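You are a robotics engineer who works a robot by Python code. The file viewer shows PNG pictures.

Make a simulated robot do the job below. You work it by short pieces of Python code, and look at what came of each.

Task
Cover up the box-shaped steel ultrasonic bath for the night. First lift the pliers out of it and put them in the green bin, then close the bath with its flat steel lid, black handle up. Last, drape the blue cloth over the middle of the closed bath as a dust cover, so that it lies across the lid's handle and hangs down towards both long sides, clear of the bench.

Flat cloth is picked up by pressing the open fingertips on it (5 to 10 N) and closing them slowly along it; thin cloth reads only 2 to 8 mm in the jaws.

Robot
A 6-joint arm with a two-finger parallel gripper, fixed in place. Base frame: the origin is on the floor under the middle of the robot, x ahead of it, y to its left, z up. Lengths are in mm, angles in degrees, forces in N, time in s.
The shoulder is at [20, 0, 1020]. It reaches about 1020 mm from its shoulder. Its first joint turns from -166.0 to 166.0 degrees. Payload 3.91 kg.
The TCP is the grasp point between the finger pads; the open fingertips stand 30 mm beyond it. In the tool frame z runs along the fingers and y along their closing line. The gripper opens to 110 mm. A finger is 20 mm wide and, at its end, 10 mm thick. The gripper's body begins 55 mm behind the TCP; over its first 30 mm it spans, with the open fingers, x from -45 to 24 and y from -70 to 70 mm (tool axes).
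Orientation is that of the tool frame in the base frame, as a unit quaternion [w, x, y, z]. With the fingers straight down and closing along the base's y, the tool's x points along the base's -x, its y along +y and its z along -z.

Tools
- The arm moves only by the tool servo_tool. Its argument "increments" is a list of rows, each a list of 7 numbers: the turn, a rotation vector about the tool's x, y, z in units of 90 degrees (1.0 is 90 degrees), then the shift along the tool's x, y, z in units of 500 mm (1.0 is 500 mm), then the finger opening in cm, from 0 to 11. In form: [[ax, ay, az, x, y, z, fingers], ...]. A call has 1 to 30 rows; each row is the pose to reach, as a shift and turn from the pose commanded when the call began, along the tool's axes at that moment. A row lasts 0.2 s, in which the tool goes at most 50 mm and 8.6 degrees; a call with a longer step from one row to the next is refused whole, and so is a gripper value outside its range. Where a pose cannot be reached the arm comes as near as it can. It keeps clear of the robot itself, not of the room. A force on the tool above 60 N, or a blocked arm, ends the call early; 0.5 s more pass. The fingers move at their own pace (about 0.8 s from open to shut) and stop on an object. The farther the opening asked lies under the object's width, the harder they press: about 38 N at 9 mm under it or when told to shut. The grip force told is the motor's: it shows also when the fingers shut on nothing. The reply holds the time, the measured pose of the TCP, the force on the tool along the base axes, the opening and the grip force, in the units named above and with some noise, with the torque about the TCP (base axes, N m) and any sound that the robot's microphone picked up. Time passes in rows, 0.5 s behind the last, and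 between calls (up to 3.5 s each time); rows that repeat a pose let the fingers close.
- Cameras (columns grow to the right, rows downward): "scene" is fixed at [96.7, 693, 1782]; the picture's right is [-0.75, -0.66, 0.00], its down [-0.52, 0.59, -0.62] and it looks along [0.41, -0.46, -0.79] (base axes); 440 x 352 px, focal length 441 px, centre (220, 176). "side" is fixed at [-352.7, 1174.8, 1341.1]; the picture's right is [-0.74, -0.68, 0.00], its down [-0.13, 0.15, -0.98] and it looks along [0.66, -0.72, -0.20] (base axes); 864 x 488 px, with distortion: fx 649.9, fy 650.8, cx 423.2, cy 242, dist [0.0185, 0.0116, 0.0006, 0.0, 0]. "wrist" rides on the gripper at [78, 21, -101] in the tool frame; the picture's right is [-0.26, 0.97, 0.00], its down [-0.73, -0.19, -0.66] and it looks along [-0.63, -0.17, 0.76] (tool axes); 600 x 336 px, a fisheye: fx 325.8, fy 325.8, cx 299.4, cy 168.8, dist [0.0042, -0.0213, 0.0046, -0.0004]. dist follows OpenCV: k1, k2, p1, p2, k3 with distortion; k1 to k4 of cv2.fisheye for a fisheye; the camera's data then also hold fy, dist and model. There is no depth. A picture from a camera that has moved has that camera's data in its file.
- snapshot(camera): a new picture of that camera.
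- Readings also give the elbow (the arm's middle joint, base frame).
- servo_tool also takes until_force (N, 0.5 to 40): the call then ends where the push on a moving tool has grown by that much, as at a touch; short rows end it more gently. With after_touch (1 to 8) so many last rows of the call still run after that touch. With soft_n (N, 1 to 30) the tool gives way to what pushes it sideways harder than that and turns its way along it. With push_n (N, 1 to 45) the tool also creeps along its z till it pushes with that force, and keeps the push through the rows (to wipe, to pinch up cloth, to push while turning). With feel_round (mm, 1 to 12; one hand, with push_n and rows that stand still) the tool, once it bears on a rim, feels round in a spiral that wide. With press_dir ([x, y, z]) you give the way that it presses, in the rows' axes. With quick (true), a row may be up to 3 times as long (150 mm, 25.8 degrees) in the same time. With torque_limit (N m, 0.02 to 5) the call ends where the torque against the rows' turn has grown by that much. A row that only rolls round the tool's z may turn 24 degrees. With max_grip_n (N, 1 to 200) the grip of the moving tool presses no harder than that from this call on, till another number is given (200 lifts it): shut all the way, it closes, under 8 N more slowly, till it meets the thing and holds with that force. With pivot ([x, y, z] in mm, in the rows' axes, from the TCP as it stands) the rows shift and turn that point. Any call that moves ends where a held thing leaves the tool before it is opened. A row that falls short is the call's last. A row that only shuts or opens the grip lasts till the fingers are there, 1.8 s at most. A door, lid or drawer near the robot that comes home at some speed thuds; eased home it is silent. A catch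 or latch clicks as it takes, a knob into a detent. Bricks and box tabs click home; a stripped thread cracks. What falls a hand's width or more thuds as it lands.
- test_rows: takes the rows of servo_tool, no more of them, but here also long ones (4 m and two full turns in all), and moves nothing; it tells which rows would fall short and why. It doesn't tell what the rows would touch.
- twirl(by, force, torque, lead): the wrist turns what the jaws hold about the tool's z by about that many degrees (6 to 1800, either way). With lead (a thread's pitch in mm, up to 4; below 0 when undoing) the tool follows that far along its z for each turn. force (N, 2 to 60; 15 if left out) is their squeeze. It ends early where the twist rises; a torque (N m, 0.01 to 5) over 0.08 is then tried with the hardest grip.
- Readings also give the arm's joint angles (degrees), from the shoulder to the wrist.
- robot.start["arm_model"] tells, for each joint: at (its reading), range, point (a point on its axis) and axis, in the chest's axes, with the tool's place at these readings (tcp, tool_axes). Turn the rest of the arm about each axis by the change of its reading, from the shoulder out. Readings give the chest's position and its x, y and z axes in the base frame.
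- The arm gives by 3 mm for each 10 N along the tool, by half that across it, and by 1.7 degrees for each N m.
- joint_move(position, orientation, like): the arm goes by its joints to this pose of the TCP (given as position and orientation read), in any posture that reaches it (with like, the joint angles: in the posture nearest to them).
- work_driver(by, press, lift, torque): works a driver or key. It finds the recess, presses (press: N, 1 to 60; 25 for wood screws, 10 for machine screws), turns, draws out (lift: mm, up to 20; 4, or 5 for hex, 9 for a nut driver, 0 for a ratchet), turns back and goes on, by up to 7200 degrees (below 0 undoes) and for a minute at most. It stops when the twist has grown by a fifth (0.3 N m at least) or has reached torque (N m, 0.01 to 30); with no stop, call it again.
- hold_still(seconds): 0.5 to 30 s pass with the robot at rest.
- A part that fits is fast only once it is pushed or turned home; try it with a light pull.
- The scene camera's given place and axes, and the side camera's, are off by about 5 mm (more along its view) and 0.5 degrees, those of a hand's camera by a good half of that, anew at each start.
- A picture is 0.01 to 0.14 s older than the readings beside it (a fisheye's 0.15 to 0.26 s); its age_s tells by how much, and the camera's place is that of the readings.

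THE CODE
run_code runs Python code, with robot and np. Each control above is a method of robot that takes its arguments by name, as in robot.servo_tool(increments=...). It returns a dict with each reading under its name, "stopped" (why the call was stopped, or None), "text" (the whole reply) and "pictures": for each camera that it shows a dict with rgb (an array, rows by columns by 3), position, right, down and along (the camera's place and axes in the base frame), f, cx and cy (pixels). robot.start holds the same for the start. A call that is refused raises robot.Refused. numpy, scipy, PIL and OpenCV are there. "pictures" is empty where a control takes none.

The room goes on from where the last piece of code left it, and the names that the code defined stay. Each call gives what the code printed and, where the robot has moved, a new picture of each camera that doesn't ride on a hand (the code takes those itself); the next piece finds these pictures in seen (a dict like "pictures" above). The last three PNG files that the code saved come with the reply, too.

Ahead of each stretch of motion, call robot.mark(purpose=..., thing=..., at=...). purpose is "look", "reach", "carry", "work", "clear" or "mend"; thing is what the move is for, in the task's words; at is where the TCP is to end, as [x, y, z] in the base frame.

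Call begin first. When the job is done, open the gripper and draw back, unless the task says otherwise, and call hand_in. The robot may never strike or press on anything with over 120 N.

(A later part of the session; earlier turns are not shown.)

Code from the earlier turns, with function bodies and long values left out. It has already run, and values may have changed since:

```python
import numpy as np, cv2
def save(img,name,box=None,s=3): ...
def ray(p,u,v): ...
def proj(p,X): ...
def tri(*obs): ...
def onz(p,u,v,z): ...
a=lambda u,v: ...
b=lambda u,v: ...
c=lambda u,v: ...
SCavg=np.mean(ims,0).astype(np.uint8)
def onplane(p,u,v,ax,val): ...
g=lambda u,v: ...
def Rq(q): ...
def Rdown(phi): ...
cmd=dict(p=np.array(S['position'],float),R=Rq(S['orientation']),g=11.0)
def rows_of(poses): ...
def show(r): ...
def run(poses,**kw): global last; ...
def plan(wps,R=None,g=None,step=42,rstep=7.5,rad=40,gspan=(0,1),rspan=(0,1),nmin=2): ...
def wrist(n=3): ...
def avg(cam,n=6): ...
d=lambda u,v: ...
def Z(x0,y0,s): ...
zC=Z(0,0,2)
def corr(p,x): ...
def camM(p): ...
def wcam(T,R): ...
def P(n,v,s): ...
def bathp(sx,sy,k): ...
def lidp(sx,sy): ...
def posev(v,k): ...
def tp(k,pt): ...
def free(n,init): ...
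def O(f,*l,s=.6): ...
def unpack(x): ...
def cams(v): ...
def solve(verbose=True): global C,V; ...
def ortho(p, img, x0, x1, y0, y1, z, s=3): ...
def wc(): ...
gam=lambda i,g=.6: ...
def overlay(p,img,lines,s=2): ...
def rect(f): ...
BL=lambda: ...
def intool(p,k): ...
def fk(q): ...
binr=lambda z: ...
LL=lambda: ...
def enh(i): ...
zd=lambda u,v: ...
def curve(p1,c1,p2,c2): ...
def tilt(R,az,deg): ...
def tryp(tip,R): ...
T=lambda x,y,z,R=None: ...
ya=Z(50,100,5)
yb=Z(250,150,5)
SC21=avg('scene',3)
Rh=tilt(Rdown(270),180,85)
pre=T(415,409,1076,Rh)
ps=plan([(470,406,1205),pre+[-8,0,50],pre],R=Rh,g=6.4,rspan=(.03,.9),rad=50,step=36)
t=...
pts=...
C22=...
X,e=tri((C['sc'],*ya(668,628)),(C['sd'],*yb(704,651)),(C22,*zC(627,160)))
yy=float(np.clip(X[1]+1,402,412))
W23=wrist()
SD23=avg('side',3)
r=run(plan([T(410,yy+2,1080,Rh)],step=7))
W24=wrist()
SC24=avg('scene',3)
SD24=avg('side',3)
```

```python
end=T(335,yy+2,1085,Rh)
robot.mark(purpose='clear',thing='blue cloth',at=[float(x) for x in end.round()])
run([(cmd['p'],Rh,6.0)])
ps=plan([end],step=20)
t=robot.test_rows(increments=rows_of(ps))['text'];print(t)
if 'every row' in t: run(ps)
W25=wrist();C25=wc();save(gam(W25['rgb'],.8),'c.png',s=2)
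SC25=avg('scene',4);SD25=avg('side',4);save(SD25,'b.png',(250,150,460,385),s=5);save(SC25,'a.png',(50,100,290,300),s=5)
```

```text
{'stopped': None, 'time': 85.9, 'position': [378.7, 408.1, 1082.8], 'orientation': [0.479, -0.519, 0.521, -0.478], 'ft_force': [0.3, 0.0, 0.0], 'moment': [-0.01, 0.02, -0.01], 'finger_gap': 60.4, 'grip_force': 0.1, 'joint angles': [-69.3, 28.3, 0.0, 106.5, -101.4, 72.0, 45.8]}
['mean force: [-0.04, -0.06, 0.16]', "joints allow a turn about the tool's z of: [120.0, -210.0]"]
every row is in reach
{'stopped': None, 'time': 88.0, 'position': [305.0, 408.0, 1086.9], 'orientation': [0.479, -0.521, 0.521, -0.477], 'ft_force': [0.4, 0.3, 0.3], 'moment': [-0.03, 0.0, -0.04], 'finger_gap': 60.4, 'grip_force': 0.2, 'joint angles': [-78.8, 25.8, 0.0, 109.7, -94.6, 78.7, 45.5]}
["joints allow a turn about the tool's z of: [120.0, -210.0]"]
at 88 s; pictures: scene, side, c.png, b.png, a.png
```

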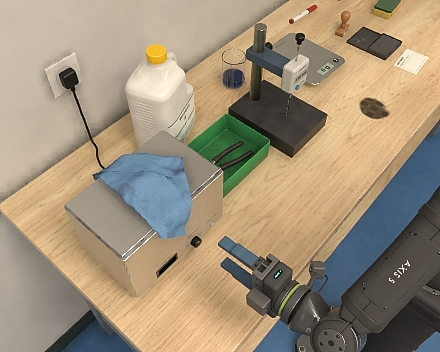

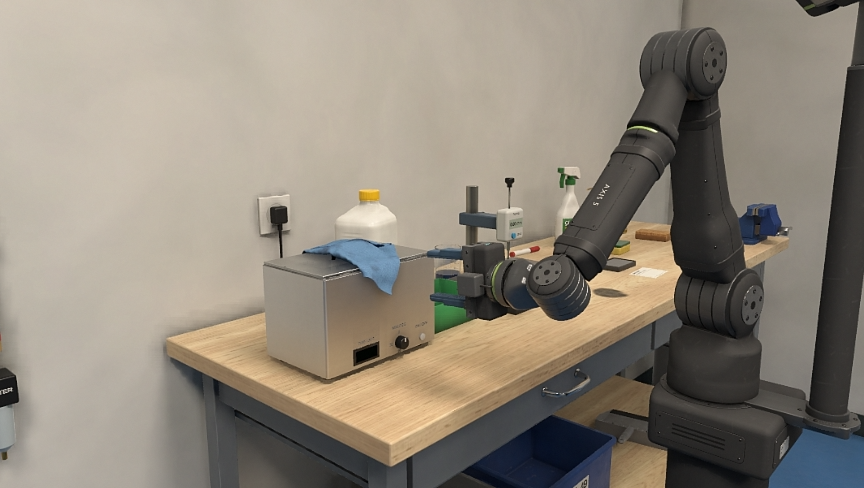

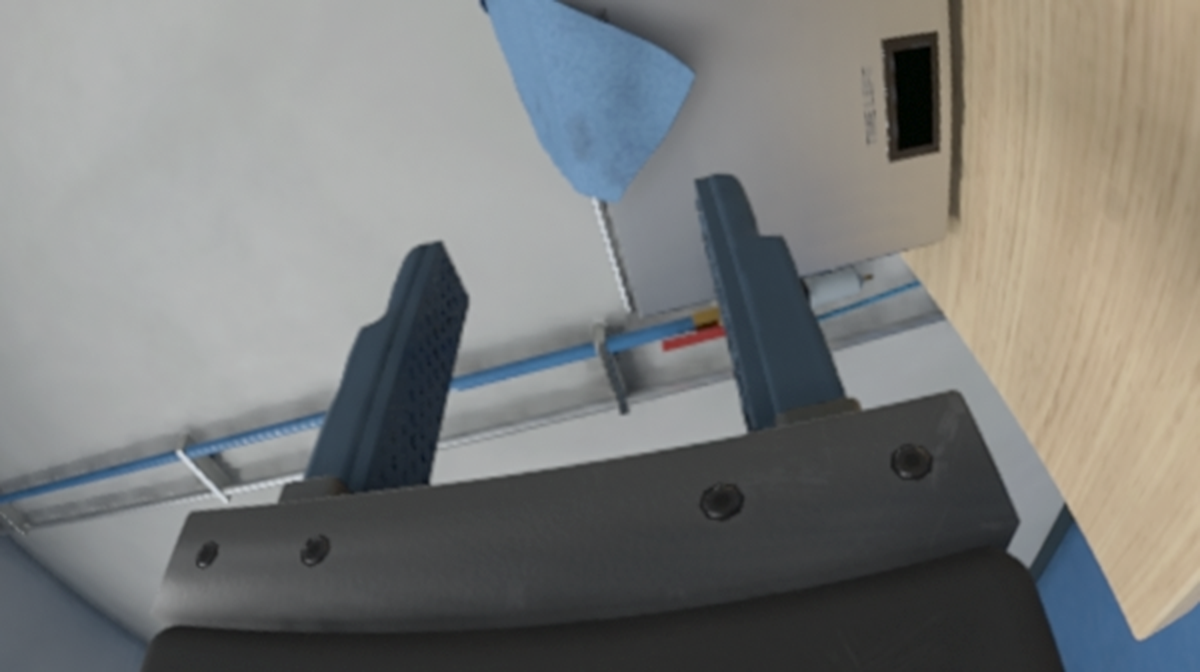

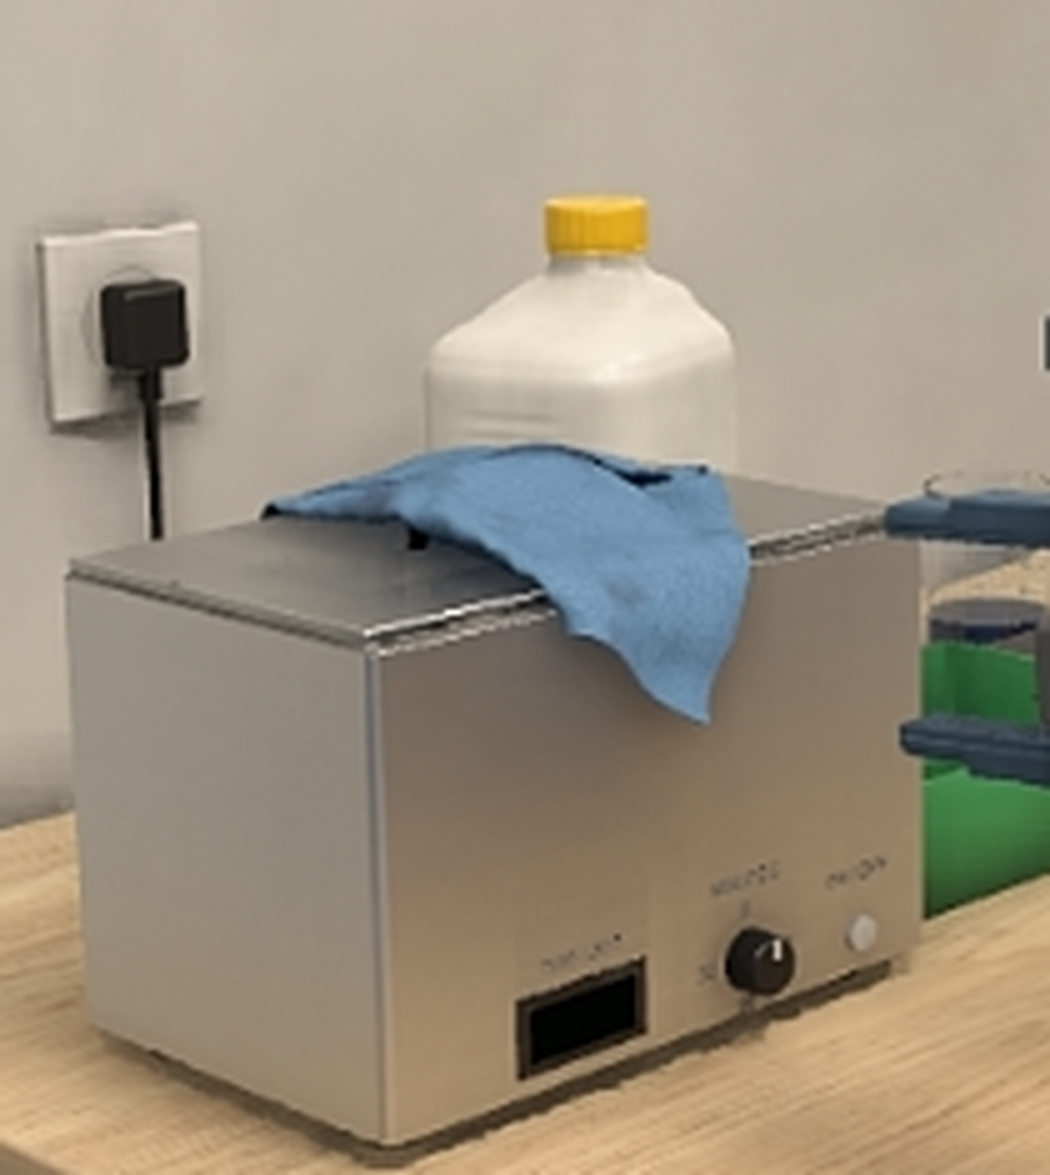

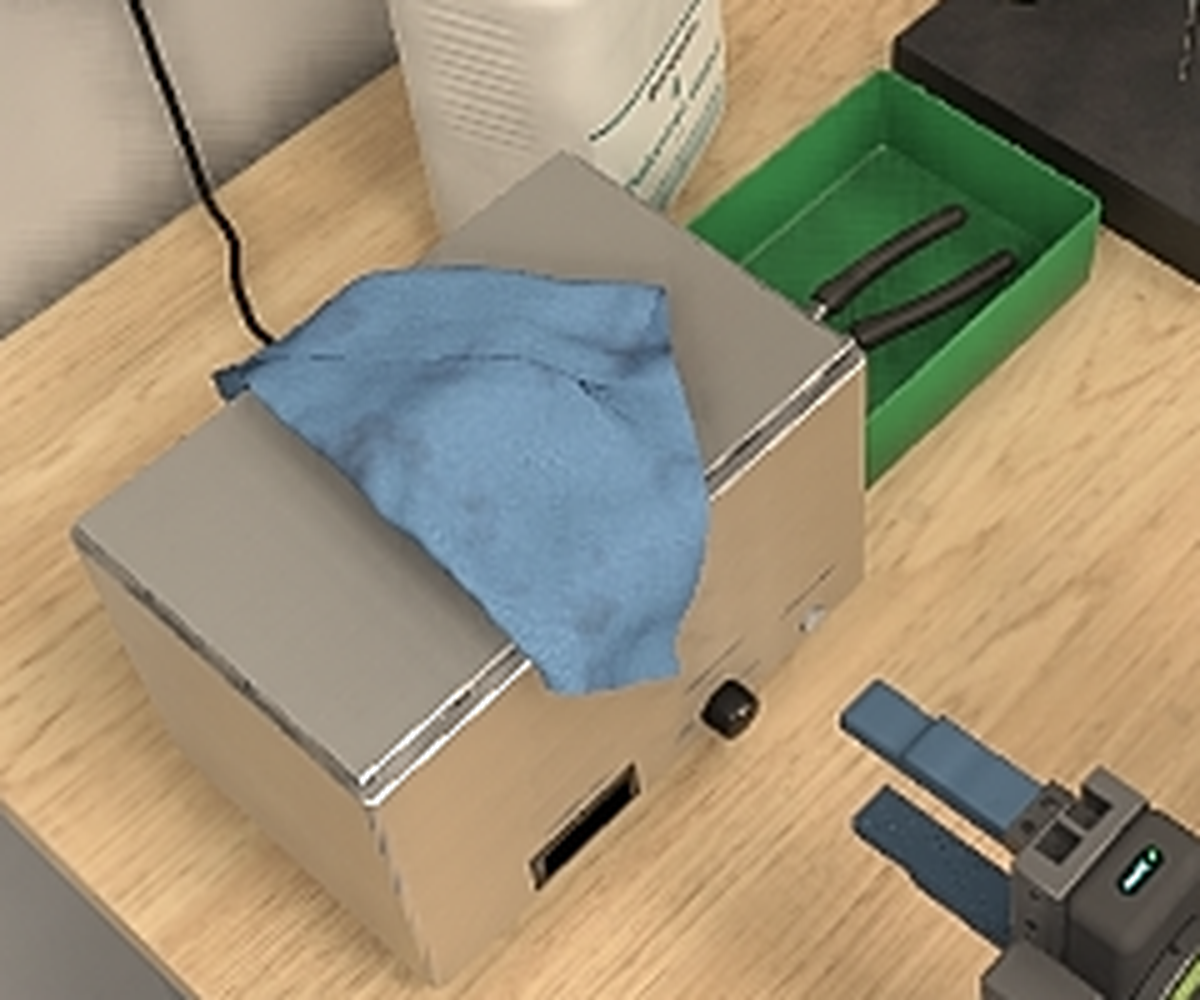

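```python
robot.hold_still(seconds=3)
SC26=avg('scene',4);SD26=avg('side',4)
print('cloth change',np.abs(SD26[230:300,295:405].astype(float)-SD25[230:300,295:405]).max(),np.abs(SD26[230:300,295:405].astype(float)-SD25[230:300,295:405]).mean())
print('front tip',tri((C['sc'],*ya(681,676)),(C['sd'],*yb(710,725)),(C25,*zC(696,74))))
print('back end (at y 435)',onplane(C['sc'],*ya(213,376),1,435),onplane(C['sc'],*ya(225,400),1,435))
save(np.hstack([SC26,np.clip(np.abs(SC26.astype(int)-SCavg)*3,0,255).astype(np.uint8)]),'a.png',s=2)
save(SD26,'b.png',(250,150,460,385),s=4)
```

```text
cloth change 3.0 0.43887445887445886
front tip (array([ 429.1,  407.7, 1033. ]), [0.1, 0.8, 0.8])
back end (at y 435) [ 678.1  435.  1037.4] [ 675.   435.  1023.1]
at 91 s; pictures: scene, side, a.png, b.png
```

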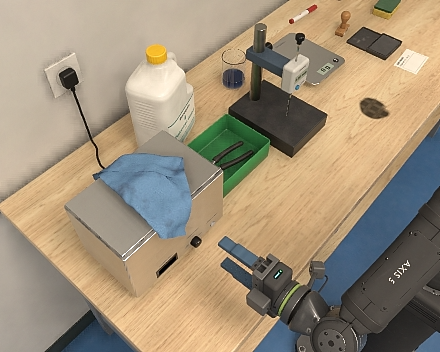

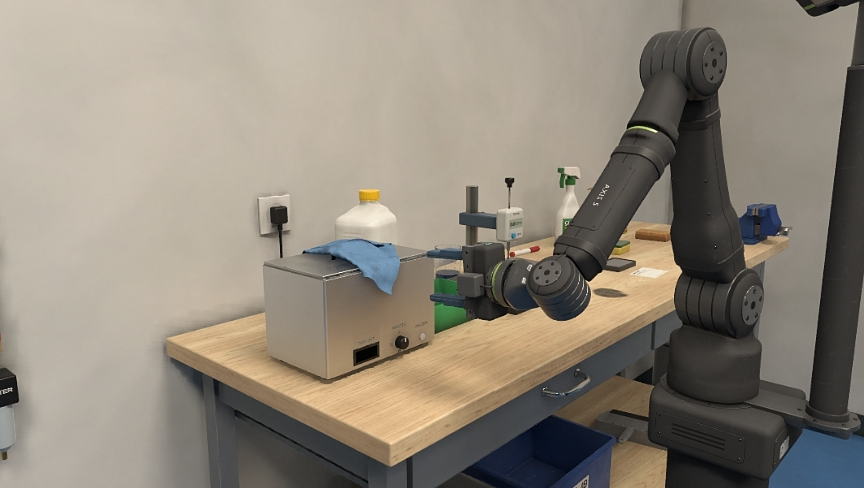

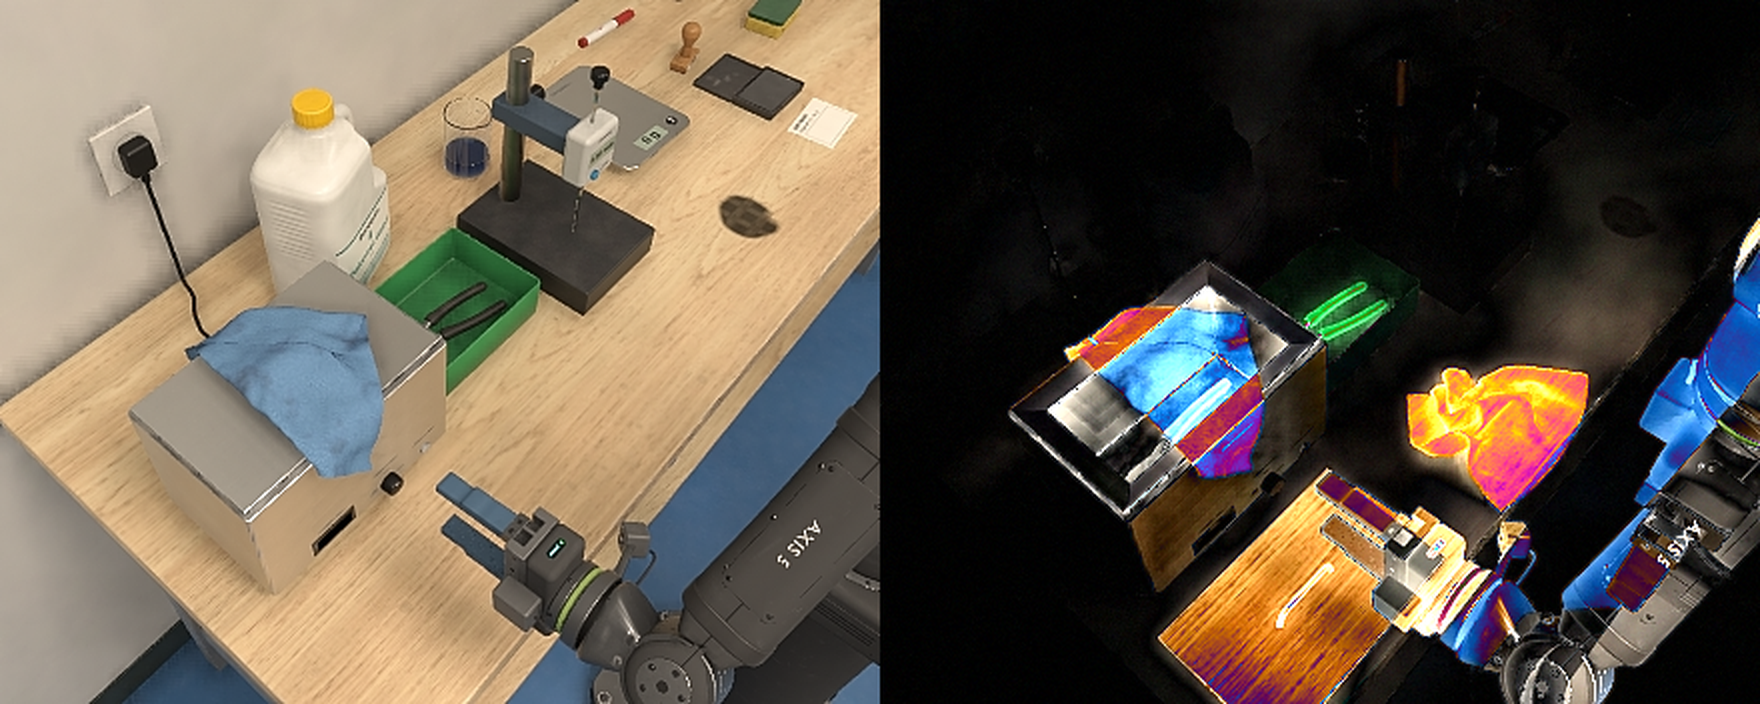

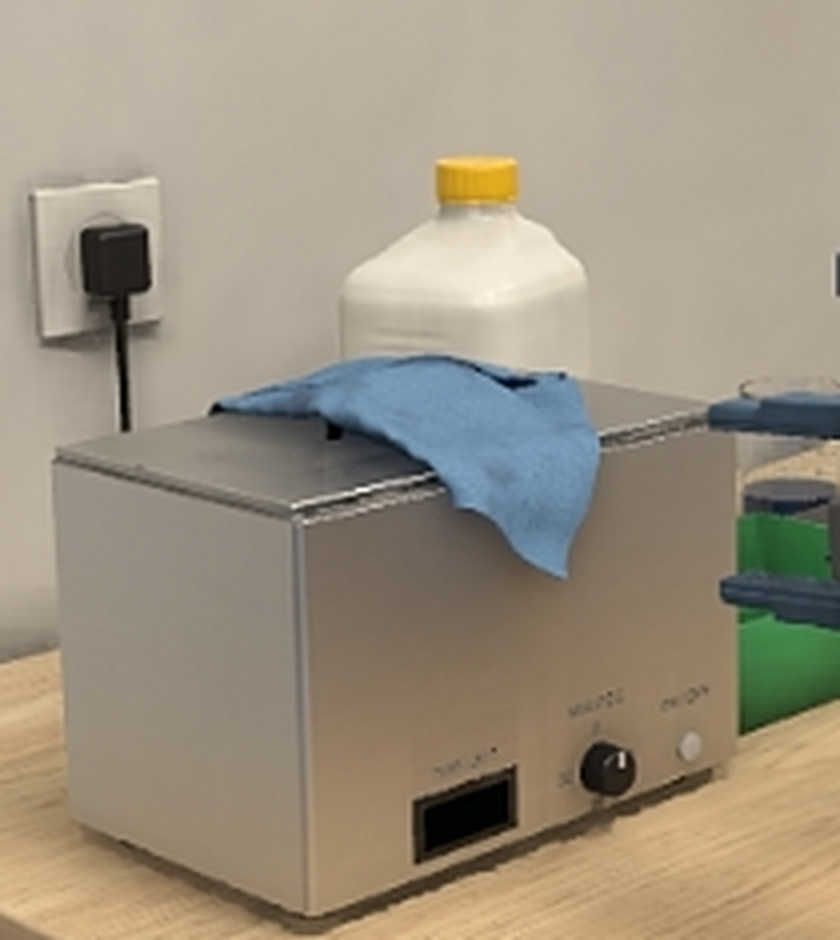

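Request:
hand_in()

```text
Handed in.
```

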